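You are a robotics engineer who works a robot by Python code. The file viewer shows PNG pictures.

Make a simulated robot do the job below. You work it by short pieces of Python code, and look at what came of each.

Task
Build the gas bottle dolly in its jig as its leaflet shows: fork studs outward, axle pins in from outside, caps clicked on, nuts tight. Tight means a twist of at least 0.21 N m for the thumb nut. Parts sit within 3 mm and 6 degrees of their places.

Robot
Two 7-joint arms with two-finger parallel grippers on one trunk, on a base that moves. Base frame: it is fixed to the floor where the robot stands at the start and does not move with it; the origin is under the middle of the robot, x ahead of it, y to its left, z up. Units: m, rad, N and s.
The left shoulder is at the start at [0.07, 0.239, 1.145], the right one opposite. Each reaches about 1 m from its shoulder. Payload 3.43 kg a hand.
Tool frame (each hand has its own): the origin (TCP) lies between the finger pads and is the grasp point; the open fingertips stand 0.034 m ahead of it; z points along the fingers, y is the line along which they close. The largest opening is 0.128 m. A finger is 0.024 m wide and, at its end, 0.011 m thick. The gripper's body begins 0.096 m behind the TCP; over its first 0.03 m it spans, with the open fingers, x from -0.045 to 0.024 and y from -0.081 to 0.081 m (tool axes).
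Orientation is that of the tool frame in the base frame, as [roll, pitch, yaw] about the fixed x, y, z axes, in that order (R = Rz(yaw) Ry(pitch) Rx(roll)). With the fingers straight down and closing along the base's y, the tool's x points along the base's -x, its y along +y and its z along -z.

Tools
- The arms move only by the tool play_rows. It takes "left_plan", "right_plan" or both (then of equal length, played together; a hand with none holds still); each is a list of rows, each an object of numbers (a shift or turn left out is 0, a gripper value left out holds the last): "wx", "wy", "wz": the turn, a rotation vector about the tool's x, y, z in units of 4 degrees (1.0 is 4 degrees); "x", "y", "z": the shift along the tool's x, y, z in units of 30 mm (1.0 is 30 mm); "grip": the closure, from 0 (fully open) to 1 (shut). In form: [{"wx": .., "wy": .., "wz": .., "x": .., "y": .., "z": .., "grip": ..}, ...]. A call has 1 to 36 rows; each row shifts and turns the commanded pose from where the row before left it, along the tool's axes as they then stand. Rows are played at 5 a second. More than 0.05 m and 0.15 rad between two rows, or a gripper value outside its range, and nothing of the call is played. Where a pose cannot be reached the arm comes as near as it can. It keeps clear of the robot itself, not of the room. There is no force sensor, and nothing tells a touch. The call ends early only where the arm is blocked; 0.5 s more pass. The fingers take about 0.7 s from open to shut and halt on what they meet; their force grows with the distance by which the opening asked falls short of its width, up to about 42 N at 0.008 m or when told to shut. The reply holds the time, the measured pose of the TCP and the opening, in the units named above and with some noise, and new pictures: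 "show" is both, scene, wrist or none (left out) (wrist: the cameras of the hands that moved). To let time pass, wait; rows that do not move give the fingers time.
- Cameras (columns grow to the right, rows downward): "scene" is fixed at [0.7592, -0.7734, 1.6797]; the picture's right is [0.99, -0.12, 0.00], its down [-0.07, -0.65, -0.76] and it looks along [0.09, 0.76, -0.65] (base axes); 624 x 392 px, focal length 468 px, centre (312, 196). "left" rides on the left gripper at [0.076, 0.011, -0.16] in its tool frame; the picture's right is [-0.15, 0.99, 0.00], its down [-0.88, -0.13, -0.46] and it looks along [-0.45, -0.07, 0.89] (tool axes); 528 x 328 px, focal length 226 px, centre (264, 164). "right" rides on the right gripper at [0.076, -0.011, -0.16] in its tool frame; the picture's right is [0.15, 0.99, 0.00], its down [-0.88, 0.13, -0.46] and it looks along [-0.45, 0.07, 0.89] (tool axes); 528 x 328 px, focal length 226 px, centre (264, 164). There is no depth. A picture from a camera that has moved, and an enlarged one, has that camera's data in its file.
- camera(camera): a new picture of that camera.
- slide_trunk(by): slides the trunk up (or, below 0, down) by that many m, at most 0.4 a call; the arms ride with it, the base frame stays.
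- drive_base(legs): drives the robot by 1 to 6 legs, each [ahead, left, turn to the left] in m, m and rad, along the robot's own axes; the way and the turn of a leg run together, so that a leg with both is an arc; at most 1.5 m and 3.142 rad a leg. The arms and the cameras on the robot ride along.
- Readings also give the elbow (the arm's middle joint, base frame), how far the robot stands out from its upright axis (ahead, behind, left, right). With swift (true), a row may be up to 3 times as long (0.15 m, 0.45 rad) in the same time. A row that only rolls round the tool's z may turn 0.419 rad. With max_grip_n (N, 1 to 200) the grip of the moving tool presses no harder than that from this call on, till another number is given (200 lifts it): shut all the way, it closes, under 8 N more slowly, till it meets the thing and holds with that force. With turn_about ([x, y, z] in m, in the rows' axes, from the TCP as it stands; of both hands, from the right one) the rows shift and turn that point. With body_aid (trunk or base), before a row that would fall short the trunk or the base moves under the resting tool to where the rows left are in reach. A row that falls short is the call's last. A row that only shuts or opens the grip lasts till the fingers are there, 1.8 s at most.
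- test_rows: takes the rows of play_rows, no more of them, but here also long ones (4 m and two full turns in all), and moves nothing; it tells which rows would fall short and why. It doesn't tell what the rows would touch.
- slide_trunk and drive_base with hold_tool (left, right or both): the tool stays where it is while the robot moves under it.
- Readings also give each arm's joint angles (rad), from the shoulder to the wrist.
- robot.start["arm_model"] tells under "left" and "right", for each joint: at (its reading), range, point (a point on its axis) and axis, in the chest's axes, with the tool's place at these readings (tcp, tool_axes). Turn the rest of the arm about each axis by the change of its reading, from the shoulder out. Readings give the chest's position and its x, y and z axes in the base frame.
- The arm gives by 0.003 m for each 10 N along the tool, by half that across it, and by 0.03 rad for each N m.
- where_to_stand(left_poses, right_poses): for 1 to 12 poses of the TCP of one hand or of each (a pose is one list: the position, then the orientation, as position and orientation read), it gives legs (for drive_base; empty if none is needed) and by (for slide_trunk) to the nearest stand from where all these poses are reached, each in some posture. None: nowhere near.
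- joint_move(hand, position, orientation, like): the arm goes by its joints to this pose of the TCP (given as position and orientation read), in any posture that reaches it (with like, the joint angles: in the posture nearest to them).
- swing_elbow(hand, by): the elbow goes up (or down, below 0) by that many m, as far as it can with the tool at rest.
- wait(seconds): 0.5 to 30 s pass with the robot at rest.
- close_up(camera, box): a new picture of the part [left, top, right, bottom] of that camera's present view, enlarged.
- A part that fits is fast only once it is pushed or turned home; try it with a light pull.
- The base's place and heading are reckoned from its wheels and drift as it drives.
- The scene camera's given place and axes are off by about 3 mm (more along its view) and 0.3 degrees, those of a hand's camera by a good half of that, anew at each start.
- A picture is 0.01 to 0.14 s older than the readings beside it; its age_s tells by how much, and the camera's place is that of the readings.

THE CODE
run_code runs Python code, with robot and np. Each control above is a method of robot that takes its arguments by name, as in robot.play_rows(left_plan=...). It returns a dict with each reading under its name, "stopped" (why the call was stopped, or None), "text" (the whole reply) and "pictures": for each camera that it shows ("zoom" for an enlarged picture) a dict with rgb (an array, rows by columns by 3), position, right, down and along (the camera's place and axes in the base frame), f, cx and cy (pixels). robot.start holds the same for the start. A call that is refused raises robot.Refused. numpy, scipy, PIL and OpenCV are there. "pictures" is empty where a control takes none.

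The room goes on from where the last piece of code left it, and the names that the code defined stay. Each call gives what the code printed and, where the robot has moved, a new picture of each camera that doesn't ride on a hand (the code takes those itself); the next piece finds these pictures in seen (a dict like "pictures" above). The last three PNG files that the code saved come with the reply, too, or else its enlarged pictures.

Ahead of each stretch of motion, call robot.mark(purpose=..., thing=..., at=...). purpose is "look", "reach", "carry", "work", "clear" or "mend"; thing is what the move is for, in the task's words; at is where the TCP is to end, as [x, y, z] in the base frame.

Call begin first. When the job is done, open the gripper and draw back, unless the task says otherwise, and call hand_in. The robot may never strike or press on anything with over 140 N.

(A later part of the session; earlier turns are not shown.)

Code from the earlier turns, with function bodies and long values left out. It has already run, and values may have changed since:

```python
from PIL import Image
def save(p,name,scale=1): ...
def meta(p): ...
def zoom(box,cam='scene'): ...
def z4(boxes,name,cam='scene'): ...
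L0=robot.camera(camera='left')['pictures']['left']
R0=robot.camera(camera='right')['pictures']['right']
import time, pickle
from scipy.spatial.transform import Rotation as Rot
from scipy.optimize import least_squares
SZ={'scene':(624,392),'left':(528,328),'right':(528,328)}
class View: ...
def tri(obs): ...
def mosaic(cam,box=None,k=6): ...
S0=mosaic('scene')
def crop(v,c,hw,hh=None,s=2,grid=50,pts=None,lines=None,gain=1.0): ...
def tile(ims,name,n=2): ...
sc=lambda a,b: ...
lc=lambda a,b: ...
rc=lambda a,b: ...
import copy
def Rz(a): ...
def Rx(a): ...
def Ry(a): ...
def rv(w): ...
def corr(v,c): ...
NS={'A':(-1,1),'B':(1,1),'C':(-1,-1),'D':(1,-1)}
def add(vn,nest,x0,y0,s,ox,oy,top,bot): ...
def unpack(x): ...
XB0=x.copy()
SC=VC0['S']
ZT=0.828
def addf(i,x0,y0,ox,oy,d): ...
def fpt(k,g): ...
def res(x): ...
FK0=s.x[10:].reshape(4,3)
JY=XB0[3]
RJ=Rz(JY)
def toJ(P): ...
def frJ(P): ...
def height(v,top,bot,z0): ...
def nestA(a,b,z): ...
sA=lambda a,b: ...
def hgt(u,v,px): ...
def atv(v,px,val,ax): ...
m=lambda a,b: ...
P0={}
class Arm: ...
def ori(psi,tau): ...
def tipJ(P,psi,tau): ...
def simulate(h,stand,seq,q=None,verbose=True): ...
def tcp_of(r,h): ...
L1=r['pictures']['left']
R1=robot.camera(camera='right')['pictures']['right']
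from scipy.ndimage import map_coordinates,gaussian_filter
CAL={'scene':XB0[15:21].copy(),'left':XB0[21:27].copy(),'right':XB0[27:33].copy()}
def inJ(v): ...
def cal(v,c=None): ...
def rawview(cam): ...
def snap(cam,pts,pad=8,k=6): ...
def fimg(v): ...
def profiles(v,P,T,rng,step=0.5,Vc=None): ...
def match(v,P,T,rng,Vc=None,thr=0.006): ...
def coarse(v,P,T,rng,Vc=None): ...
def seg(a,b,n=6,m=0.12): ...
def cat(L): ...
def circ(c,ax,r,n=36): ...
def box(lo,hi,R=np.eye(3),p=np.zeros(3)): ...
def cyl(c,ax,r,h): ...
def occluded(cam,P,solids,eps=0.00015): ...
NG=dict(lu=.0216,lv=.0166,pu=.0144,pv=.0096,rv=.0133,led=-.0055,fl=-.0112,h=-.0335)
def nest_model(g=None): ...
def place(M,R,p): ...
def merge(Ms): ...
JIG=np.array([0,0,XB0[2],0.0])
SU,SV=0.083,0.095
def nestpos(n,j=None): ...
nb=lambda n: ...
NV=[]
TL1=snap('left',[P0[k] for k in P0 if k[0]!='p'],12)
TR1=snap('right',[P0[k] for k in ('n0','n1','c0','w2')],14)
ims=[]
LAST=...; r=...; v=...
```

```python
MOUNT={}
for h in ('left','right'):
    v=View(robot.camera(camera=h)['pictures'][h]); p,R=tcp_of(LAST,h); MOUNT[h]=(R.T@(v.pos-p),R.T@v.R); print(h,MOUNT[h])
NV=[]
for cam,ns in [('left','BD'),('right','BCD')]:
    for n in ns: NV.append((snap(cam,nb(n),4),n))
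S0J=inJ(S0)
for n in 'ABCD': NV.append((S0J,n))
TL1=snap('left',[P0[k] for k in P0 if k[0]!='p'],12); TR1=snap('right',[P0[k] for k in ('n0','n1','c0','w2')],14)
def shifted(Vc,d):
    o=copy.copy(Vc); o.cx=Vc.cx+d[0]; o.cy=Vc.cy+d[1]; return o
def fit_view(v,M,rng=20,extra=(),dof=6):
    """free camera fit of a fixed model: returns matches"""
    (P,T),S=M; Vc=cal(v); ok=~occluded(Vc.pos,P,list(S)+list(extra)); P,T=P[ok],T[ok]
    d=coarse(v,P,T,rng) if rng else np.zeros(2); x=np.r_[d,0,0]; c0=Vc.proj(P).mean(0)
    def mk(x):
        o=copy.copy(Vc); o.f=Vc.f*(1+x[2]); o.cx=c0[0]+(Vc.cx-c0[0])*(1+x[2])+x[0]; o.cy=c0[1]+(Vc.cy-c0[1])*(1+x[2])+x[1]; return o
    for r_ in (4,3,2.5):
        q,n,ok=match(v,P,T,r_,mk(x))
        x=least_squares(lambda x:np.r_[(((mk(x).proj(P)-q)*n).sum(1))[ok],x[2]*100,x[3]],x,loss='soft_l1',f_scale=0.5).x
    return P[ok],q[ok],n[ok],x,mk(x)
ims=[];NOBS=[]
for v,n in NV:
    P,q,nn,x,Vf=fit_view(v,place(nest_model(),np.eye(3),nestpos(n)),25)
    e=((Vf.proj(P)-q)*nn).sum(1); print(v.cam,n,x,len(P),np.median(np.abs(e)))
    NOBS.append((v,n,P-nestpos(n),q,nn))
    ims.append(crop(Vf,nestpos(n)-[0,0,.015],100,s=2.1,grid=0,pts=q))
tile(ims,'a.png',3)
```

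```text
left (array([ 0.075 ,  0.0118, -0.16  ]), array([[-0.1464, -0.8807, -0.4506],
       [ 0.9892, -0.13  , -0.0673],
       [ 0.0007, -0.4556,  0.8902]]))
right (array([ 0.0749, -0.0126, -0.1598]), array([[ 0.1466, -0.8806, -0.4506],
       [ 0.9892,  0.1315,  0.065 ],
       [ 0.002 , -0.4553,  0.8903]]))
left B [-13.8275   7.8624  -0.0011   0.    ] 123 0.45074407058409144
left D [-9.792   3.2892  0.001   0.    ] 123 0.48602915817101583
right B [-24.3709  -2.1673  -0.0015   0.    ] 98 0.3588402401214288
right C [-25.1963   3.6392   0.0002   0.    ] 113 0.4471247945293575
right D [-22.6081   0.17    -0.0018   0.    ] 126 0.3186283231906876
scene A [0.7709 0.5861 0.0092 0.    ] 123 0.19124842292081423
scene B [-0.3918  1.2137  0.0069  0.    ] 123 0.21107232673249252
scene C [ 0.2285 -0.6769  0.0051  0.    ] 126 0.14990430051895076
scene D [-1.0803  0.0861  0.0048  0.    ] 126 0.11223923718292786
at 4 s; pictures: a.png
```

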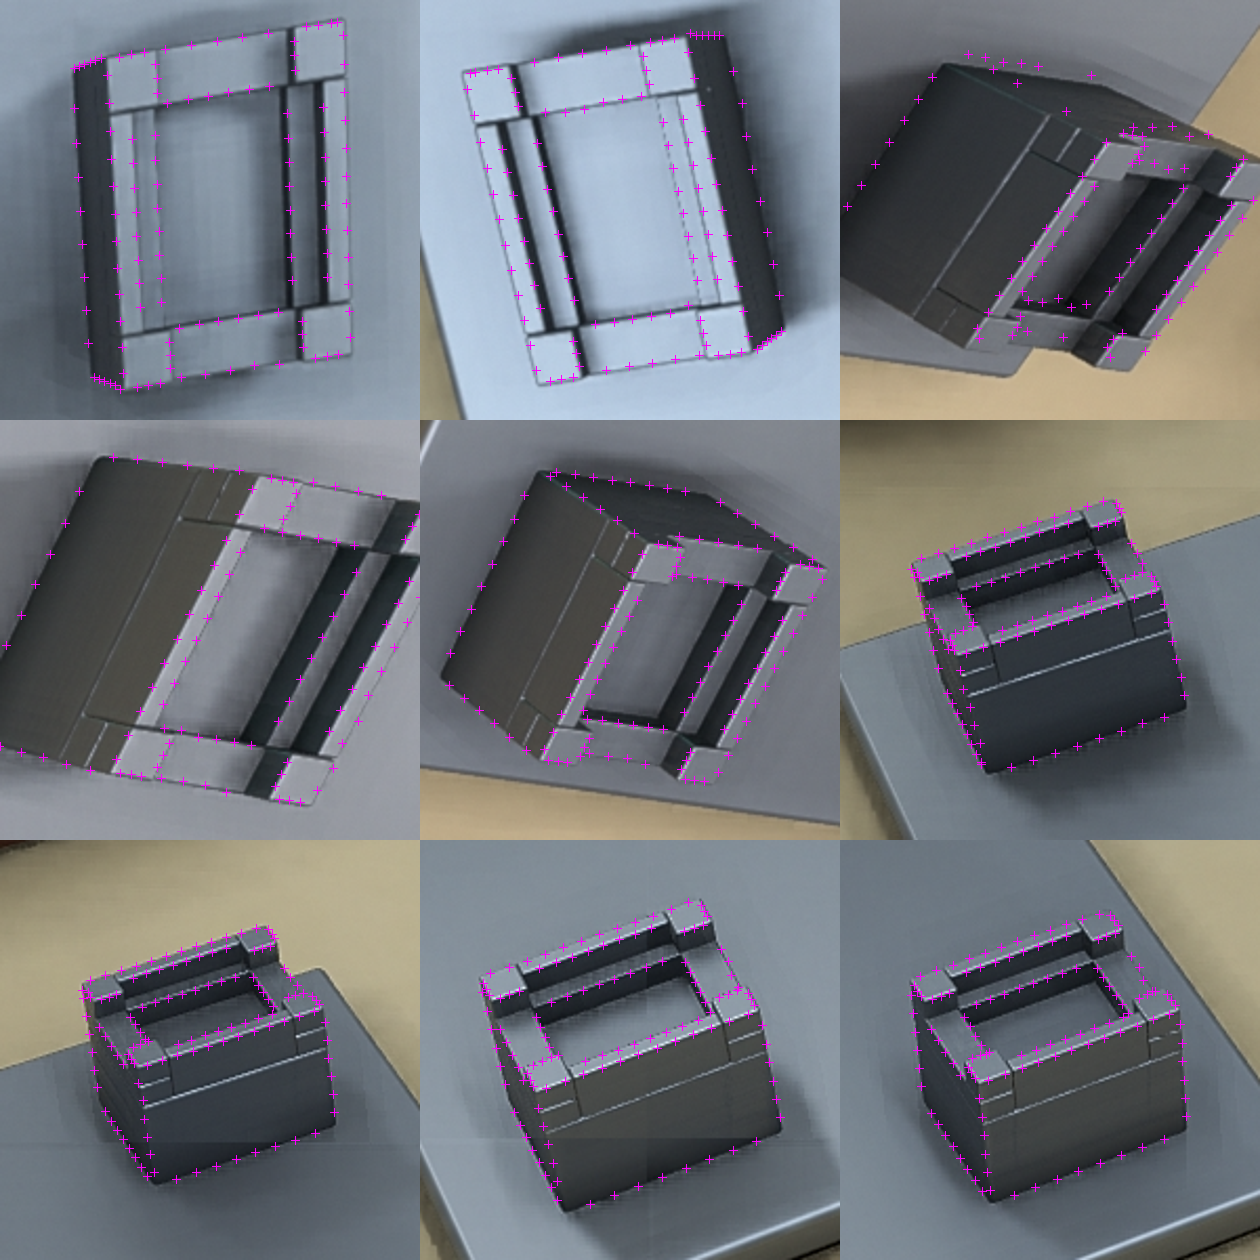

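```python
EZ=np.array([0,0,1.0]);EY=np.array([0,1.0,0]);EX=np.array([1.0,0,0])
def sil(c,ax,r,h,cam,n=6):
    ax=np.array(ax,float);c=np.array(c,float);d=cam-c;d=d-ax*(d@ax);L=np.linalg.norm(d);e1=d/L;e2=np.cross(ax,e1);cs=r/L;sn=np.sqrt(max(0,1-cs*cs))
    return cat([seg(c+r*(cs*e1+k*sn*e2)-ax*h/2,c+r*(cs*e1+k*sn*e2)+ax*h/2,n,.2) for k in(-1,1)])
PR=dict(cal_left=CAL['left'].copy(),cal_right=CAL['right'].copy(),cal_scene=CAL['scene'].copy(),jig=JIG.copy(),
  nest=np.array([NG[k] for k in ('lu','lv','pu','pv','rv','led','fl','h')]),zt=np.array([ZT]),zr=np.array([0.870]),
  wheel=np.array([.02,.018,.012,.0033,.001]),cap=np.array([.007,.013]),nut=np.array([.0043,.02]),head=np.array([.0068,.012]),
  fork=np.array([-.0055,.0255,.0126,.0414,.012,.0636,.014,.010,.0138,.0175,.0032,.003]))
for k in P0: PR[k]=P0[k][:2].copy()
for i in range(4): PR['f%d'%i]=np.r_[toJ([*FK0[i,:2],0])[:2],FK0[i,2]-JY]
def m_wheel(c,ax,g,cam):
    r,t,rh,r0,ch=g; ax=np.array(ax,float); s=1 if (cam-c)@ax>0 else -1; a=ax*s
    return cat([circ(c+a*t/2,ax,rh,30),circ(c+a*t/2,ax,r0,16),circ(c+a*(t/2-ch),ax,r,40),circ(c-a*(t/2-ch),ax,r,40),sil(c,ax,r,t-2*ch,cam)]),[cyl(c,ax,r,t-2*ch)]
def m_cyl(c,ax,r,h,cam,bev=0.0006):
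    ax=np.array(ax,float)
    return cat([circ(c+ax*(h/2-bev*.5),ax,r-bev*.5,24),circ(c-ax*h/2,ax,r,24),sil(c,ax,r,h,cam)]),[cyl(c-ax*bev/4,ax,r-bev*.4,h-bev/2)]
def m_fork(g):
    t0,t1,w,H,sx,sH,fl,wi,hz,kz,hr,tt=g; E=[]; S=[box([t0,-w,H-tt],[t1,w,H]),cyl([sx,0,(H+sH)/2],EZ,.004,sH-H)]
    xa=t0; xb=t0+2*fl+0.001
    for b in(-1,1):
        E+=[seg([t0,b*w,H],[t1,b*w,H],8),seg([t0 if b<0 else t1,-w,H],[t0 if b<0 else t1,w,H],8),seg([-fl,b*w,0],[fl,b*w,0],8),circ([0,b*w,hz],EY,hr,12)]
        for y in (b*w,b*wi):
            E+=[seg([-fl,y,0],[-fl,y,kz],4),seg([fl,y,0],[fl,y,kz],4),seg([-fl,y,kz],[xa,y,H-tt],5),seg([fl,y,kz],[xb,y,H-tt],5)]
        S.append(box([-fl,b*wi,0],[fl,b*w,kz]))
        for k in range(6):
            f0,f1=k/6,(k+1)/6; S.append(box([-fl+(xa+fl)*f1,b*wi,kz+(H-tt-kz)*f0],[fl+(xb-fl)*f0,b*w,kz+(H-tt-kz)*f1]))
    E.append(circ([sx,0,sH],EZ,.003,12))
    return cat(E),S
def nestg(p): return dict(zip(('lu','lv','pu','pv','rv','led','fl','h'),p['nest']))
def model(name):
    t=name[0]
    if name in NS: return ['jig','nest'],lambda p,cam:place(nest_model(nestg(p)),Rz(p['jig'][3]),nestpos(name,p['jig']))
    if t=='w': return [name,'zt','wheel'],lambda p,cam:m_wheel(np.r_[p[name],p['zt'][0]+p['wheel'][1]/2],EZ,p['wheel'],cam)
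    if t=='c': return [name,'zt','cap'],lambda p,cam:m_cyl(np.r_[p[name],p['zt'][0]+p['cap'][1]/2],EZ,*p['cap'],cam)
    if t=='p': return [name,'zr','head'],lambda p,cam:m_cyl(np.r_[p[name],p['zr'][0]+p['head'][1]/2],EZ,*p['head'],cam)
    if t=='n': return [name,'zt','nut'],lambda p,cam:(circ(np.r_[p[name],p['zt'][0]+p['nut'][1]],EZ,p['nut'][0],24),[cyl(np.r_[p[name],p['zt'][0]+p['nut'][1]/2],EZ,.0145,p['nut'][1])])
    if t=='f': return [name,'zt','fork'],lambda p,cam:place(m_fork(p['fork']),Rz(p[name][2]),np.r_[p[name][:2],p['zt'][0]])
def pcal(v,p): return corr(v,p['cal_'+v.cam])
class Blk:
    def __init__(s,v,name,mdl=None,extra=(),sig=0.4):
        s.v=v;s.name=name;s.keys,s.fn=mdl or model(name);s.keys=list(s.keys)+['cal_'+v.cam];s.extra=list(extra);s.sig=sig;s.idx=None
    def first(s,rng):
        Vc=pcal(s.v,PR);M=s.fn(PR,Vc.pos);_,_,_,x,Vf=fit_view(s.v,M,rng,s.extra);s.rematch(3,Vf);s.x=x;return s
    def rematch(s,rng,Vf=None):
        Vc=pcal(s.v,PR);(P,T),S=s.fn(PR,Vc.pos);idx=np.where(~occluded(Vc.pos,P,list(S)+s.extra))[0]
        q,n,ok=match(s.v,P[idx],T[idx],rng,Vf or Vc);s.idx=idx[ok];s.q=q[ok];s.n=n[ok];return s
    def err(s,p):
        Vc=pcal(s.v,p);return ((Vc.proj(s.fn(p,Vc.pos)[0][0][s.idx])-s.q)*s.n).sum(1)
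    def show(s,hw=None,sz=400,gain=1.3):
        Vc=pcal(s.v,PR);(P,T),S=s.fn(PR,Vc.pos);P=P[~occluded(Vc.pos,P,list(S)+s.extra)];q=Vc.proj(P);hw=hw or int(np.ptp(q,axis=0).max()/2+12)
        return crop(Vc,(q.max(0)+q.min(0))/2,hw,s=sz/2/hw,grid=0,pts=q,gain=gain)
PRIOR={'cal_left':(np.zeros(6),np.r_[[.0015]*3,[.003]*3]),'cal_right':(np.zeros(6),np.r_[[.0015]*3,[.003]*3]),'cal_scene':(np.zeros(6),np.r_[[.008]*3,[.008]*3])}
for k in ('nest','wheel','cap','nut','head','fork'): PRIOR[k]=(PR[k].copy(),np.full(len(PR[k]),.001))
def solve(B,free=None,iters=4,rem=(),verbose=True):
    keys=[k for k in dict.fromkeys(sum([b.keys for b in B],[])) if free is None or k in free]
    off=dict(zip(keys,np.cumsum([0]+[len(PR[k]) for k in keys])));N=sum(len(PR[k]) for k in keys)
    for r_ in (None,)+tuple(rem):
        if r_:
            for b in B: b.rematch(r_)
        for it in range(iters):
            H=np.eye(N)*1e-2;g=np.zeros(N)
            for b in B:
                if len(b.idx)<4: continue
                e=b.err(PR);cols=[];J=[]
                for k in b.keys:
                    if k not in off: continue
                    for i in range(len(PR[k])):
                        p=dict(PR);p[k]=PR[k].copy();p[k][i]+=1e-5;J.append((b.err(p)-e)/1e-5);cols.append(off[k]+i)
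                if not cols: continue
                J=np.array(J).T;sc=max(0.6,1.5*np.median(np.abs(e)));w=1/(1+(e/sc)**2)/(b.sig**2*max(1,len(e)/8))
                H[np.ix_(cols,cols)]+=J.T@(J*w[:,None]);g[cols]+=J.T@(w*e)
            for k in keys:
                if k in PRIOR:
                    m,sg=PRIOR[k];i=np.arange(off[k],off[k]+len(m));H[i,i]+=1/sg**2;g[i]+=(PR[k]-m)/sg**2
            dx=-np.linalg.solve(H,g)
            for k in keys: PR[k]=PR[k]+dx[off[k]:off[k]+len(PR[k])]
    sd=np.sqrt(np.diag(np.linalg.inv(H)))
    for c in CAL: CAL[c]=PR['cal_'+c]
    if verbose:
        for k in keys: print(k,np.round(PR[k]*1000,2),'+-',np.round(sd[off[k]:off[k]+len(PR[k])]*1000,2))
        print(' '.join('%s:%s:%d:%.2f'%(b.v.cam[0],b.name,len(b.idx),np.median(np.abs(b.err(PR))) if len(b.idx) else -1) for b in B))
t=time.time()
BL=[Blk(v,n).first(32) for v,n in NV]
solve(BL,free=['cal_left','cal_right','cal_scene','jig'],verbose=False)
for k in P0: PR[k]=atv_=None
SJ=cal(S0J)
for k,p in P0.items():
    px=SC.proj(frJ(p)); PR[k]=SJ.atz(*px,p[2]+PR['jig'][2]-XB0[2])[:2]
dsh=np.mean([PR[k]-P0[k][:2] for k in P0],0); print(dsh,PR['jig'])
PR['zt']=PR['zt']+PR['jig'][2]-XB0[2]; PR['zr']=PR['zr']+PR['jig'][2]-XB0[2]
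for i in range(4): PR['f%d'%i][:2]+=dsh
PARTS=list(P0)+['f0','f1','f2','f3']
def others(v,name,names):
    c=cal(v).pos; return sum([model(k)[1](PR,c)[1] for k in names if k!=name],[])
for v,ks in [(S0J,PARTS),(TL1,'w0 w1 w2 w3 c0 c1 c2 n0 n1 n3 f0 f1 f2 f3 p3'.split()),(TR1,'w0 w1 w2 c0 c1 c2 n0 n1 f2'.split())]:
    for k in ks: BL.append(Blk(v,k,extra=others(v,k,PARTS)).first(14))
print([(b.name,np.round(b.x[:2],0).tolist()) for b in BL])
solve(BL,rem=(3,2.5)); print(time.time()-t)
tile([b.show(sz=200) for b in BL],'a.png',8)
```

```text
[ 0.0003 -0.0068] [ 0.0019 -0.0043  0.8632 -0.0055]
[('B', [-14.0, 8.0]), ('D', [-10.0, 4.0]), ('B', [-28.0, 3.0]), ('C', [-25.0, 4.0]), ('D', [-23.0, 0.0]), ('A', [1.0, 1.0]), ('B', [-0.0, 1.0]), ('C', [0.0, -1.0]), ('D', [-1.0, 0.0]), ('w0', [0.0, 0.0]), ('w1', [1.0, 0.0]), ('w2', [0.0, 0.0]), ('w3', [1.0, 0.0]), ('c0', [1.0, 1.0]), ('c1', [0.0, 0.0]), ('c2', [1.0, 1.0]), ('c3', [1.0, 0.0]), ('n0', [-0.0, 0.0]), ('n1', [-0.0, 0.0]), ('n2', [-0.0, 0.0]), ('n3', [0.0, -0.0]), ('p0', [1.0, 1.0]), ('p1', [1.0, 0.0]), ('p2', [1.0, 1.0]), ('p3', [1.0, 1.0]), ('f0', [0.0, -1.0]), ('f1', [1.0, -0.0]), ('f2', [-2.0, 1.0]), ('f3', [-1.0, 2.0]), ('w0', [-1.0, 1.0]), ('w1', [-1.0, 2.0]), ('w2', [-1.0, 2.0]), ('w3', [-1.0, 2.0]), ('c0', [-4.0, 0.0]), ('c1', [-3.0, 1.0]), ('c2', [-4.0, 1.0]), ('n0', [0.0, 0.0]), ('n1', [0.0, 0.0]), ('n3', [-0.0, 2.0]), ('f0', [1.0, 2.0]), ('f1', [0.0, 2.0]), ('f2', [-3.0, -1.0]), ('f3', [-3.0, 0.0]), ('p3', [-10.0, 3.0]), ('w0', [0.0, -0.0]), ('w1', [-0.0, 1.0]), ('w2', [0.0, 0.0]), ('c0', [-1.0, -0.0]), ('c1', [-0.0, 0.0]), ('c2', [-2.0, 0.0]), ('n0', [1.0, 0.0]), ('n1', [1.0, 0.0]), ('f2', [1.0, -2.0])]
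jig [  1.34  -3.9  862.67  -5.64] +- [1.17 1.06 1.07 1.86]
nest [ 21.72  16.76  14.85   9.72  13.63  -5.62 -11.2  -33.77] +- [0.04 0.05 0.06 0.06 0.06 0.11 1.   0.13]
cal_left [-0.26  0.47 -0.44  1.21  0.47 -2.71] +- [1.07 1.15 1.08 0.62 0.93 1.65]
cal_right [ 0.56 -0.22  0.43  1.3   0.59  0.53] +- [1.08 1.12 1.08 0.66 0.93 1.64]
cal_scene [ 1.09  7.84 -3.72  1.78 10.63  8.15] +- [1.7  1.24 1.15 0.58 1.46 1.23]
w0 [ 182.74 -358.63] +- [1.11 1.13]
zt [825.29] +- [1.08]
wheel [19.64 17.96 11.99  3.17  0.59] +- [0.03 0.1  0.04 0.05 0.07]
w1 [ 174.67 -442.49] +- [1.15 1.13]
w2 [ 278.22 -453.47] +- [1.17 1.2 ]
w3 [ 341.49 -450.44] +- [1.17 1.26]
c0 [ 125.09 -303.14] +- [1.09 1.1 ]
cap [ 7.13 13.57] +- [0.02 0.09]
c1 [ 226.21 -378.34] +- [1.12 1.16]
c2 [ 221.32 -442.43] +- [1.15 1.16]
c3 [ 346.29 -383.27] +- [1.14 1.26]
n0 [ 132.75 -350.52] +- [1.1 1.1]
nut [ 4.34 19.68] +- [0.02 0.09]
n1 [ 149.36 -510.94] +- [1.19 1.12]
n2 [ 335.89 -344.8 ] +- [1.13 1.25]
n3 [ 339.45 -513.07] +- [1.21 1.26]
p0 [ 382.83 -329.23] +- [1.12 1.3 ]
zr [869.21] +- [1.08]
head [ 7.03 12.34] +- [0.03 0.13]
p1 [ 382.2  -389.23] +- [1.15 1.3 ]
p2 [ 381.59 -449.19] +- [1.18 1.3 ]
p3 [ 381.02 -509.19] +- [1.21 1.3 ]
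f0 [ 256.5 -325.9  735.4] +- [1.11 1.18 5.03]
fork [-5.72 25.72 12.69 41.4  11.99 63.82 14.    9.79 13.83 16.95  3.18  3.5 ] +- [0.1  0.1  0.04 0.1  0.11 0.12 0.06 0.07 0.16 0.33 0.09 0.41]
f1 [ 279.22 -379.4  -268.12] +- [1.12 1.2  5.09]
f2 [ 210.28 -517.18 2590.05] +- [1.2  1.16 4.93]
f3 [ 276.78 -518.63  699.88] +- [1.21 1.2  4.84]
l:B:122:0.21 l:D:123:0.38 r:B:123:0.27 r:C:112:0.34 r:D:126:0.13 s:A:123:0.28 s:B:123:0.26 s:C:126:0.09 s:D:126:0.11 s:w0:119:0.31 s:w1:119:0.42 s:w2:119:0.34 s:w3:119:0.31 s:c0:51:0.19 s:c1:50:0.16 s:c2:51:0.20 s:c3:51:0.26 s:n0:24:0.08 s:n1:24:0.22 s:n2:24:0.06 s:n3:24:0.08 s:p0:48:0.23 s:p1:48:0.30 s:p2:49:0.30 s:p3:49:0.32 s:f0:109:0.30 s:f1:105:0.24 s:f2:98:0.35 s:f3:109:0.25 l:w0:119:0.24 l:w1:119:0.18 l:w2:119:0.23 l:w3:117:0.26 l:c0:50:0.40 l:c1:50:0.20 l:c2:50:0.28 l:n0:24:0.08 l:n1:24:0.15 l:n3:24:0.33 l:f0:100:0.35 l:f1:102:0.29 l:f2:98:0.36 l:f3:97:0.26 l:p3:51:0.31 r:w0:119:0.23 r:w1:119:0.19 r:w2:119:0.18 r:c0:50:0.24 r:c1:49:0.15 r:c2:50:0.18 r:n0:24:0.03 r:n1:24:0.08 r:f2:92:0.25
14.010979890823364
at 4 s; pictures: a.png
```

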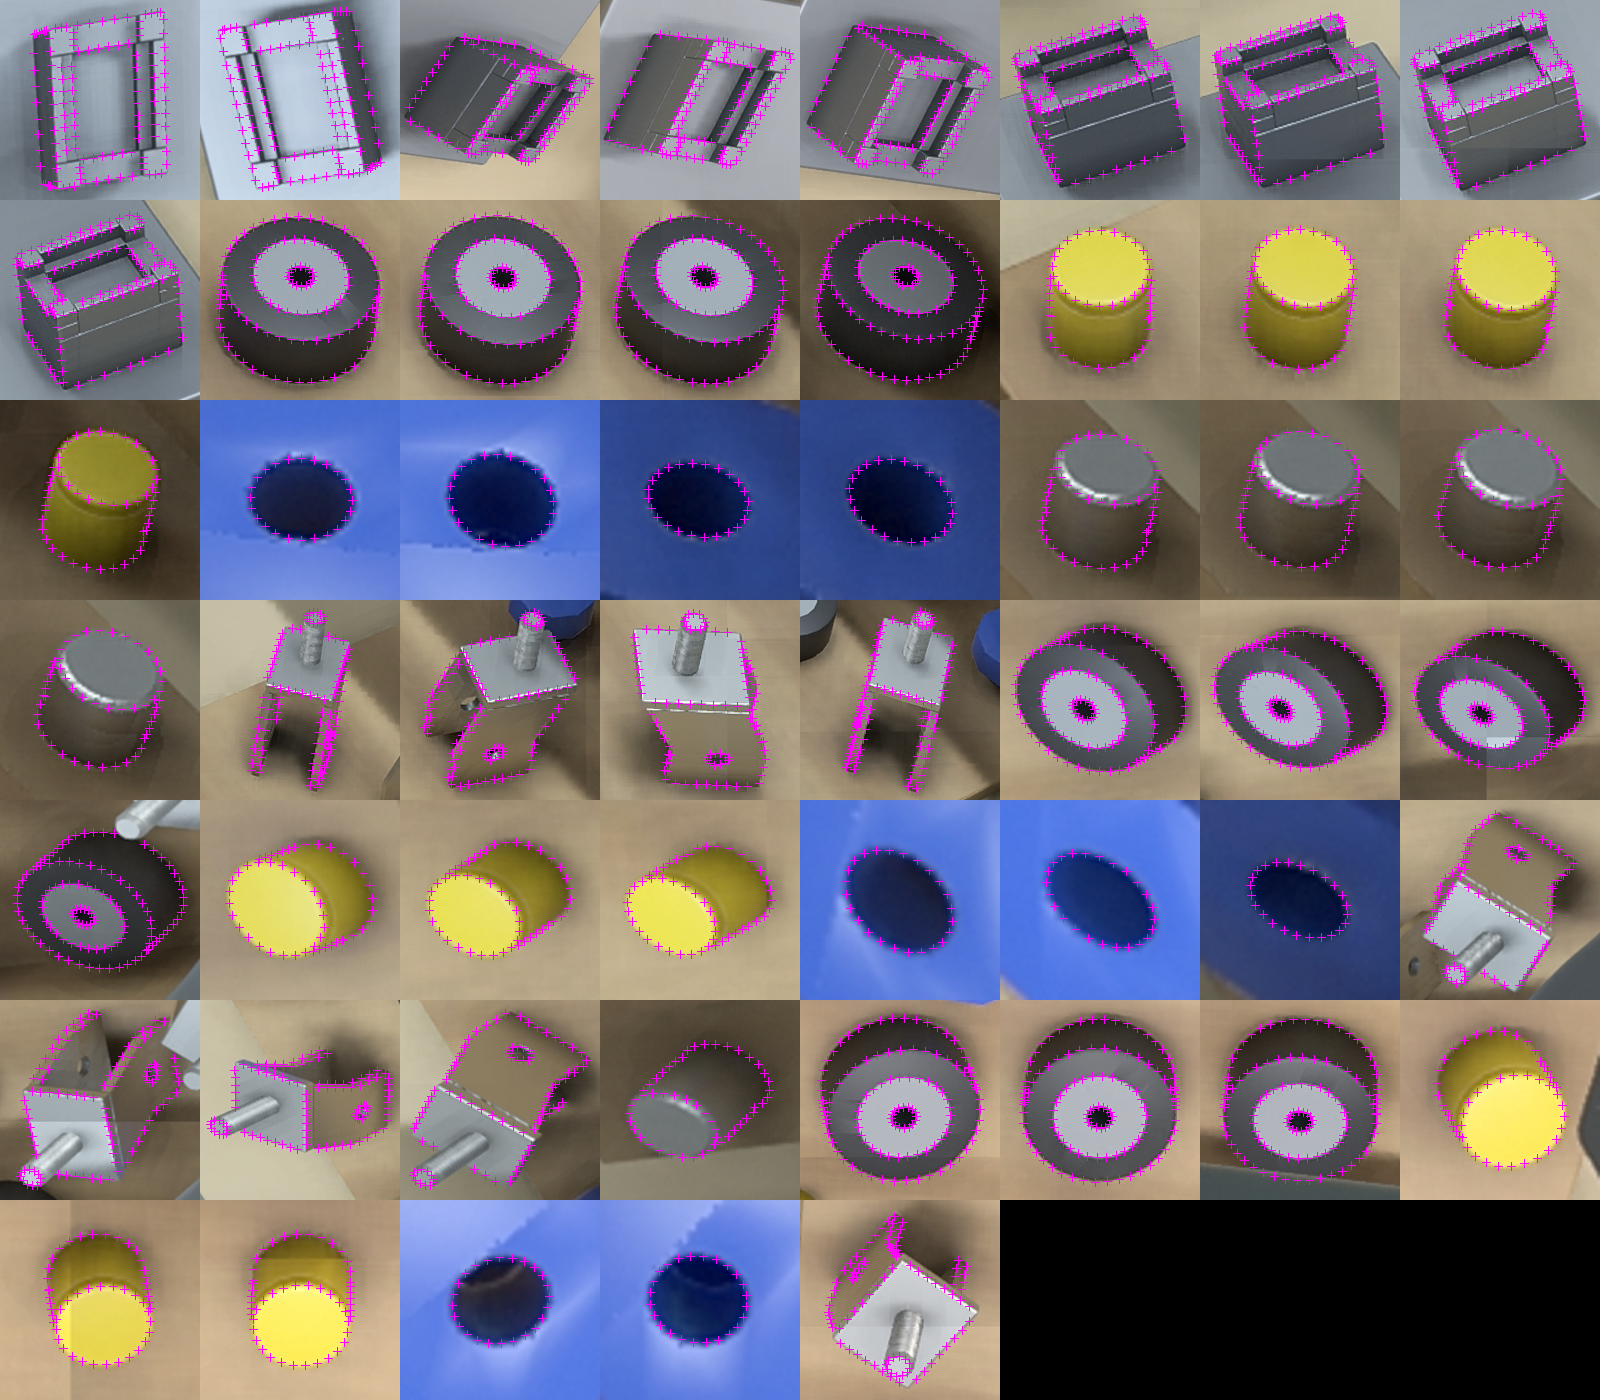

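```python
def tcp_from_view(v):
    pm,Rm=MOUNT[v.cam]; R=v.R@Rm.T; return v.pos-R@pm,R
ims=[];FV={}
for h in ('left','right'):
    p,R=tcp_from_view(rawview(h)); g=LAST[h+'_opening']/2
    for s_ in(-1,1):
        pts=np.array([[-.012,s_*g,-.03],[-.012,s_*g,.034],[.012,s_*g,.034],[.012,s_*g,-.03]])@R.T+p
        v=snap(h,pts,6); FV[h,s_]=v
        ims.append(crop(cal(v),p+R@[0,s_*g,.015],200,s=1.6,grid=0,pts=list(pts)+[p+R@[.012,s_*(g+.011),.034],p+R@[.012,s_*g,.0],p+R@[-.012,s_*g,.0]],gain=2))
tile(ims,'a.png',2)
```

```text
at 4 s; pictures: a.png
```

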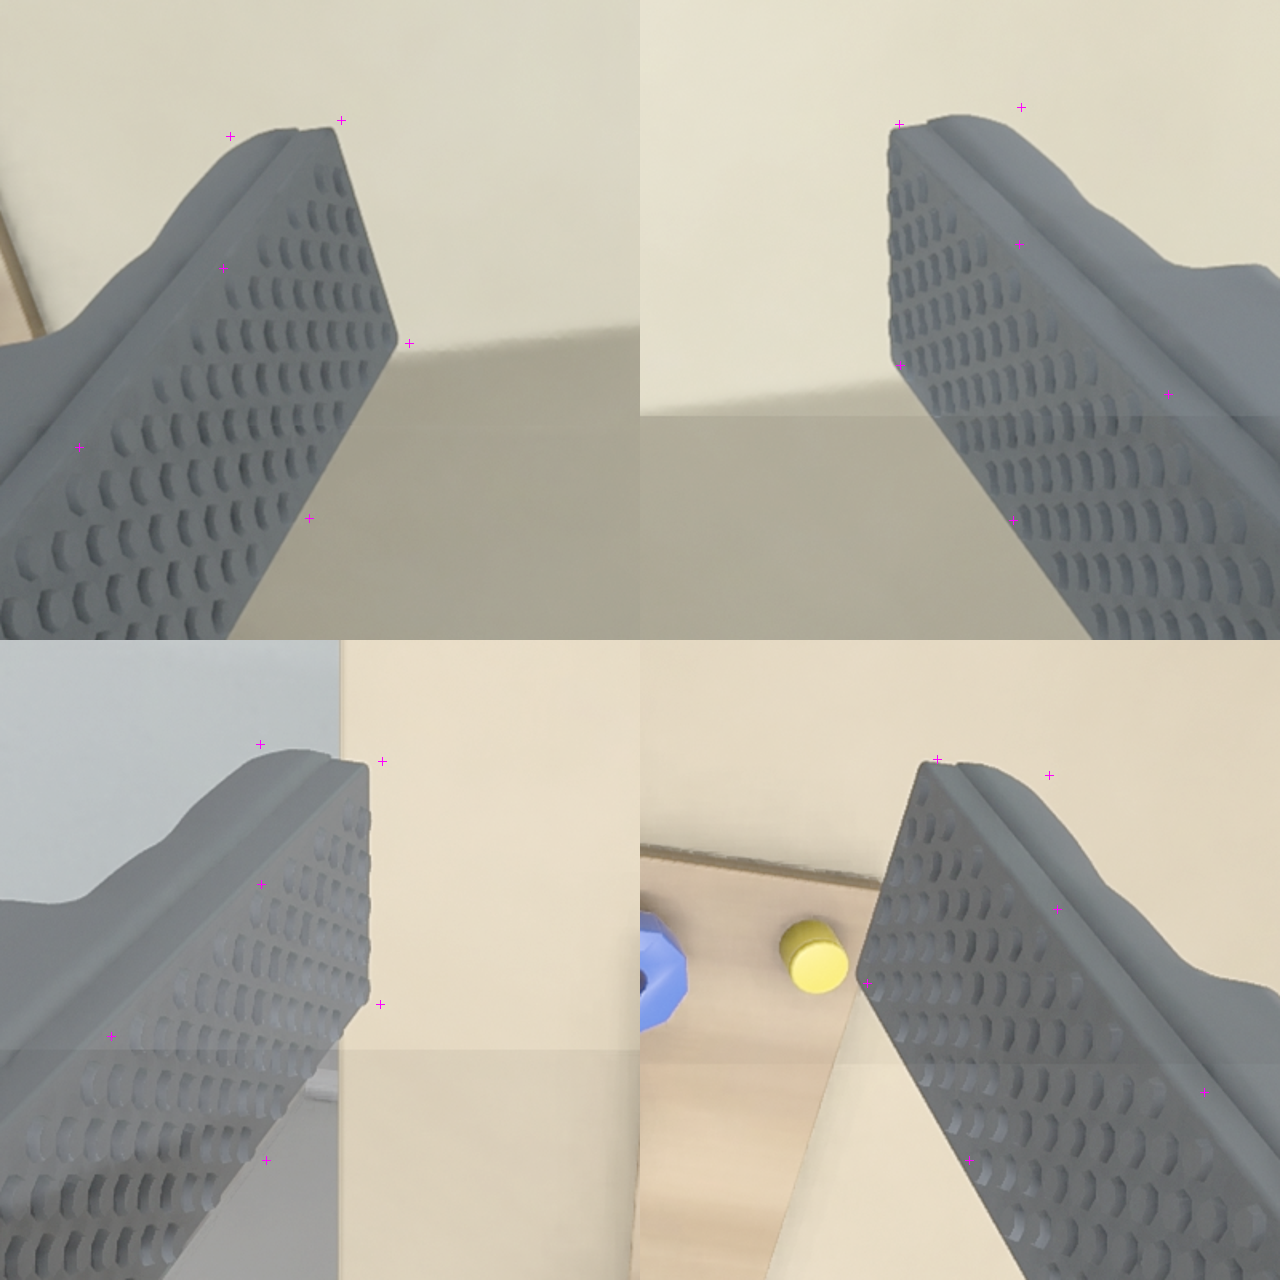

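```python
PR['fing']=np.array([.0117,.034,0.0]); PRIOR['fing']=(np.array([.0118,.034,0.0]),np.array([.0003,.0003,.0003]))
def m_finger(v,opening,side,zlo=-.01):
    p,R=tcp_from_view(v)
    def fn(pr,cam):
        w,zt,dy=pr['fing']; y=side*(opening/2+dy)
        E=cat([seg([-w,y,zt],[w,y,zt],12),seg([-w,y,zlo],[-w,y,zt],14),seg([w,y+side*.0005,zt],[w,y+side*.003,zt],5)])
        return place((E,[]),R,p)
    return ['fing'],fn
FB=[Blk(v,'fing',m_finger(v,LAST[h+'_opening'],s_),sig=0.7).first(14) for (h,s_),v in FV.items()]
BL+=FB
solve(BL,rem=(3,))
tile([b.show(sz=400,gain=2) for b in FB],'a.png',4)
```

```text
jig [  1.42  -2.78 863.16  -6.73] +- [0.31 0.11 0.68 0.54]
nest [ 21.73  16.76  14.85   9.72  13.62  -5.64 -11.2  -33.79] +- [0.04 0.05 0.06 0.06 0.06 0.12 1.   0.13]
cal_left [ 0.69  0.37 -0.9   0.69  0.28 -1.96] +- [0.09 0.19 0.68 0.54 0.35 0.41]
cal_right [ 2.06  0.24 -0.23  1.93 -0.29  1.11] +- [0.09 0.19 0.69 0.53 0.37 0.38]
cal_scene [-0.06  6.59 -3.51  1.49 11.24  8.79] +- [0.65 0.76 0.63 0.56 0.58 0.41]
w0 [ 182.57 -357.65] +- [0.32 0.12]
zt [825.72] +- [0.68]
wheel [19.65 17.96 11.99  3.17  0.59] +- [0.03 0.1  0.04 0.05 0.07]
w1 [ 174.44 -441.5 ] +- [0.33 0.13]
w2 [ 277.99 -452.6 ] +- [0.35 0.16]
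w3 [ 341.26 -449.63] +- [0.36 0.2 ]
c0 [ 124.95 -302.09] +- [0.31 0.11]
cap [ 7.13 13.57] +- [0.02 0.09]
c1 [ 226.02 -377.41] +- [0.33 0.13]
c2 [ 221.08 -441.49] +- [0.34 0.14]
c3 [ 346.1  -382.46] +- [0.37 0.2 ]
n0 [ 132.58 -349.48] +- [0.32 0.11]
nut [ 4.34 19.68] +- [0.02 0.09]
n1 [ 149.08 -509.94] +- [0.34 0.13]
n2 [ 335.74 -343.97] +- [0.37 0.2 ]
n3 [ 339.18 -512.26] +- [0.38 0.21]
p0 [ 382.68 -328.48] +- [0.38 0.24]
zr [869.67] +- [0.69]
head [ 7.03 12.34] +- [0.04 0.13]
p1 [ 382.   -388.47] +- [0.38 0.23]
p2 [ 381.32 -448.42] +- [0.38 0.23]
p3 [ 380.74 -508.42] +- [0.37 0.22]
f0 [ 256.34 -325.    734.96] +- [0.33 0.14 4.71]
fork [-5.72 25.72 12.69 41.41 11.99 63.84 14.    9.8  13.83 16.95  3.17  3.47] +- [0.1  0.1  0.04 0.1  0.11 0.13 0.06 0.07 0.16 0.33 0.09 0.4 ]
f1 [ 279.04 -378.53 -269.22] +- [0.34 0.15 4.75]
f2 [ 210.   -516.25 2588.84] +- [0.35 0.16 4.63]
f3 [ 276.49 -517.75  699.18] +- [0.36 0.18 4.52]
fing [11.59 34.05  0.05] +- [0.05 0.29 0.21]
l:B:122:0.27 l:D:123:0.33 r:B:123:0.42 r:C:112:0.36 r:D:126:0.13 s:A:123:0.30 s:B:123:0.28 s:C:126:0.11 s:D:126:0.13 s:w0:119:0.32 s:w1:119:0.42 s:w2:119:0.34 s:w3:119:0.32 s:c0:51:0.18 s:c1:50:0.18 s:c2:51:0.20 s:c3:51:0.27 s:n0:24:0.08 s:n1:24:0.23 s:n2:24:0.06 s:n3:24:0.08 s:p0:50:0.25 s:p1:48:0.33 s:p2:49:0.30 s:p3:50:0.37 s:f0:109:0.31 s:f1:106:0.23 s:f2:98:0.33 s:f3:109:0.26 l:w0:119:0.23 l:w1:119:0.16 l:w2:119:0.22 l:w3:117:0.27 l:c0:50:0.41 l:c1:50:0.19 l:c2:50:0.27 l:n0:24:0.08 l:n1:24:0.15 l:n3:24:0.30 l:f0:102:0.34 l:f1:101:0.30 l:f2:100:0.37 l:f3:99:0.24 l:p3:51:0.30 r:w0:119:0.23 r:w1:119:0.20 r:w2:119:0.19 r:c0:50:0.24 r:c1:50:0.16 r:c2:50:0.18 r:n0:24:0.04 r:n1:24:0.09 r:f2:94:0.28 l:fing:31:0.17 l:fing:31:0.35 r:fing:31:0.32 r:fing:31:0.10
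at 4 s; pictures: a.png
```

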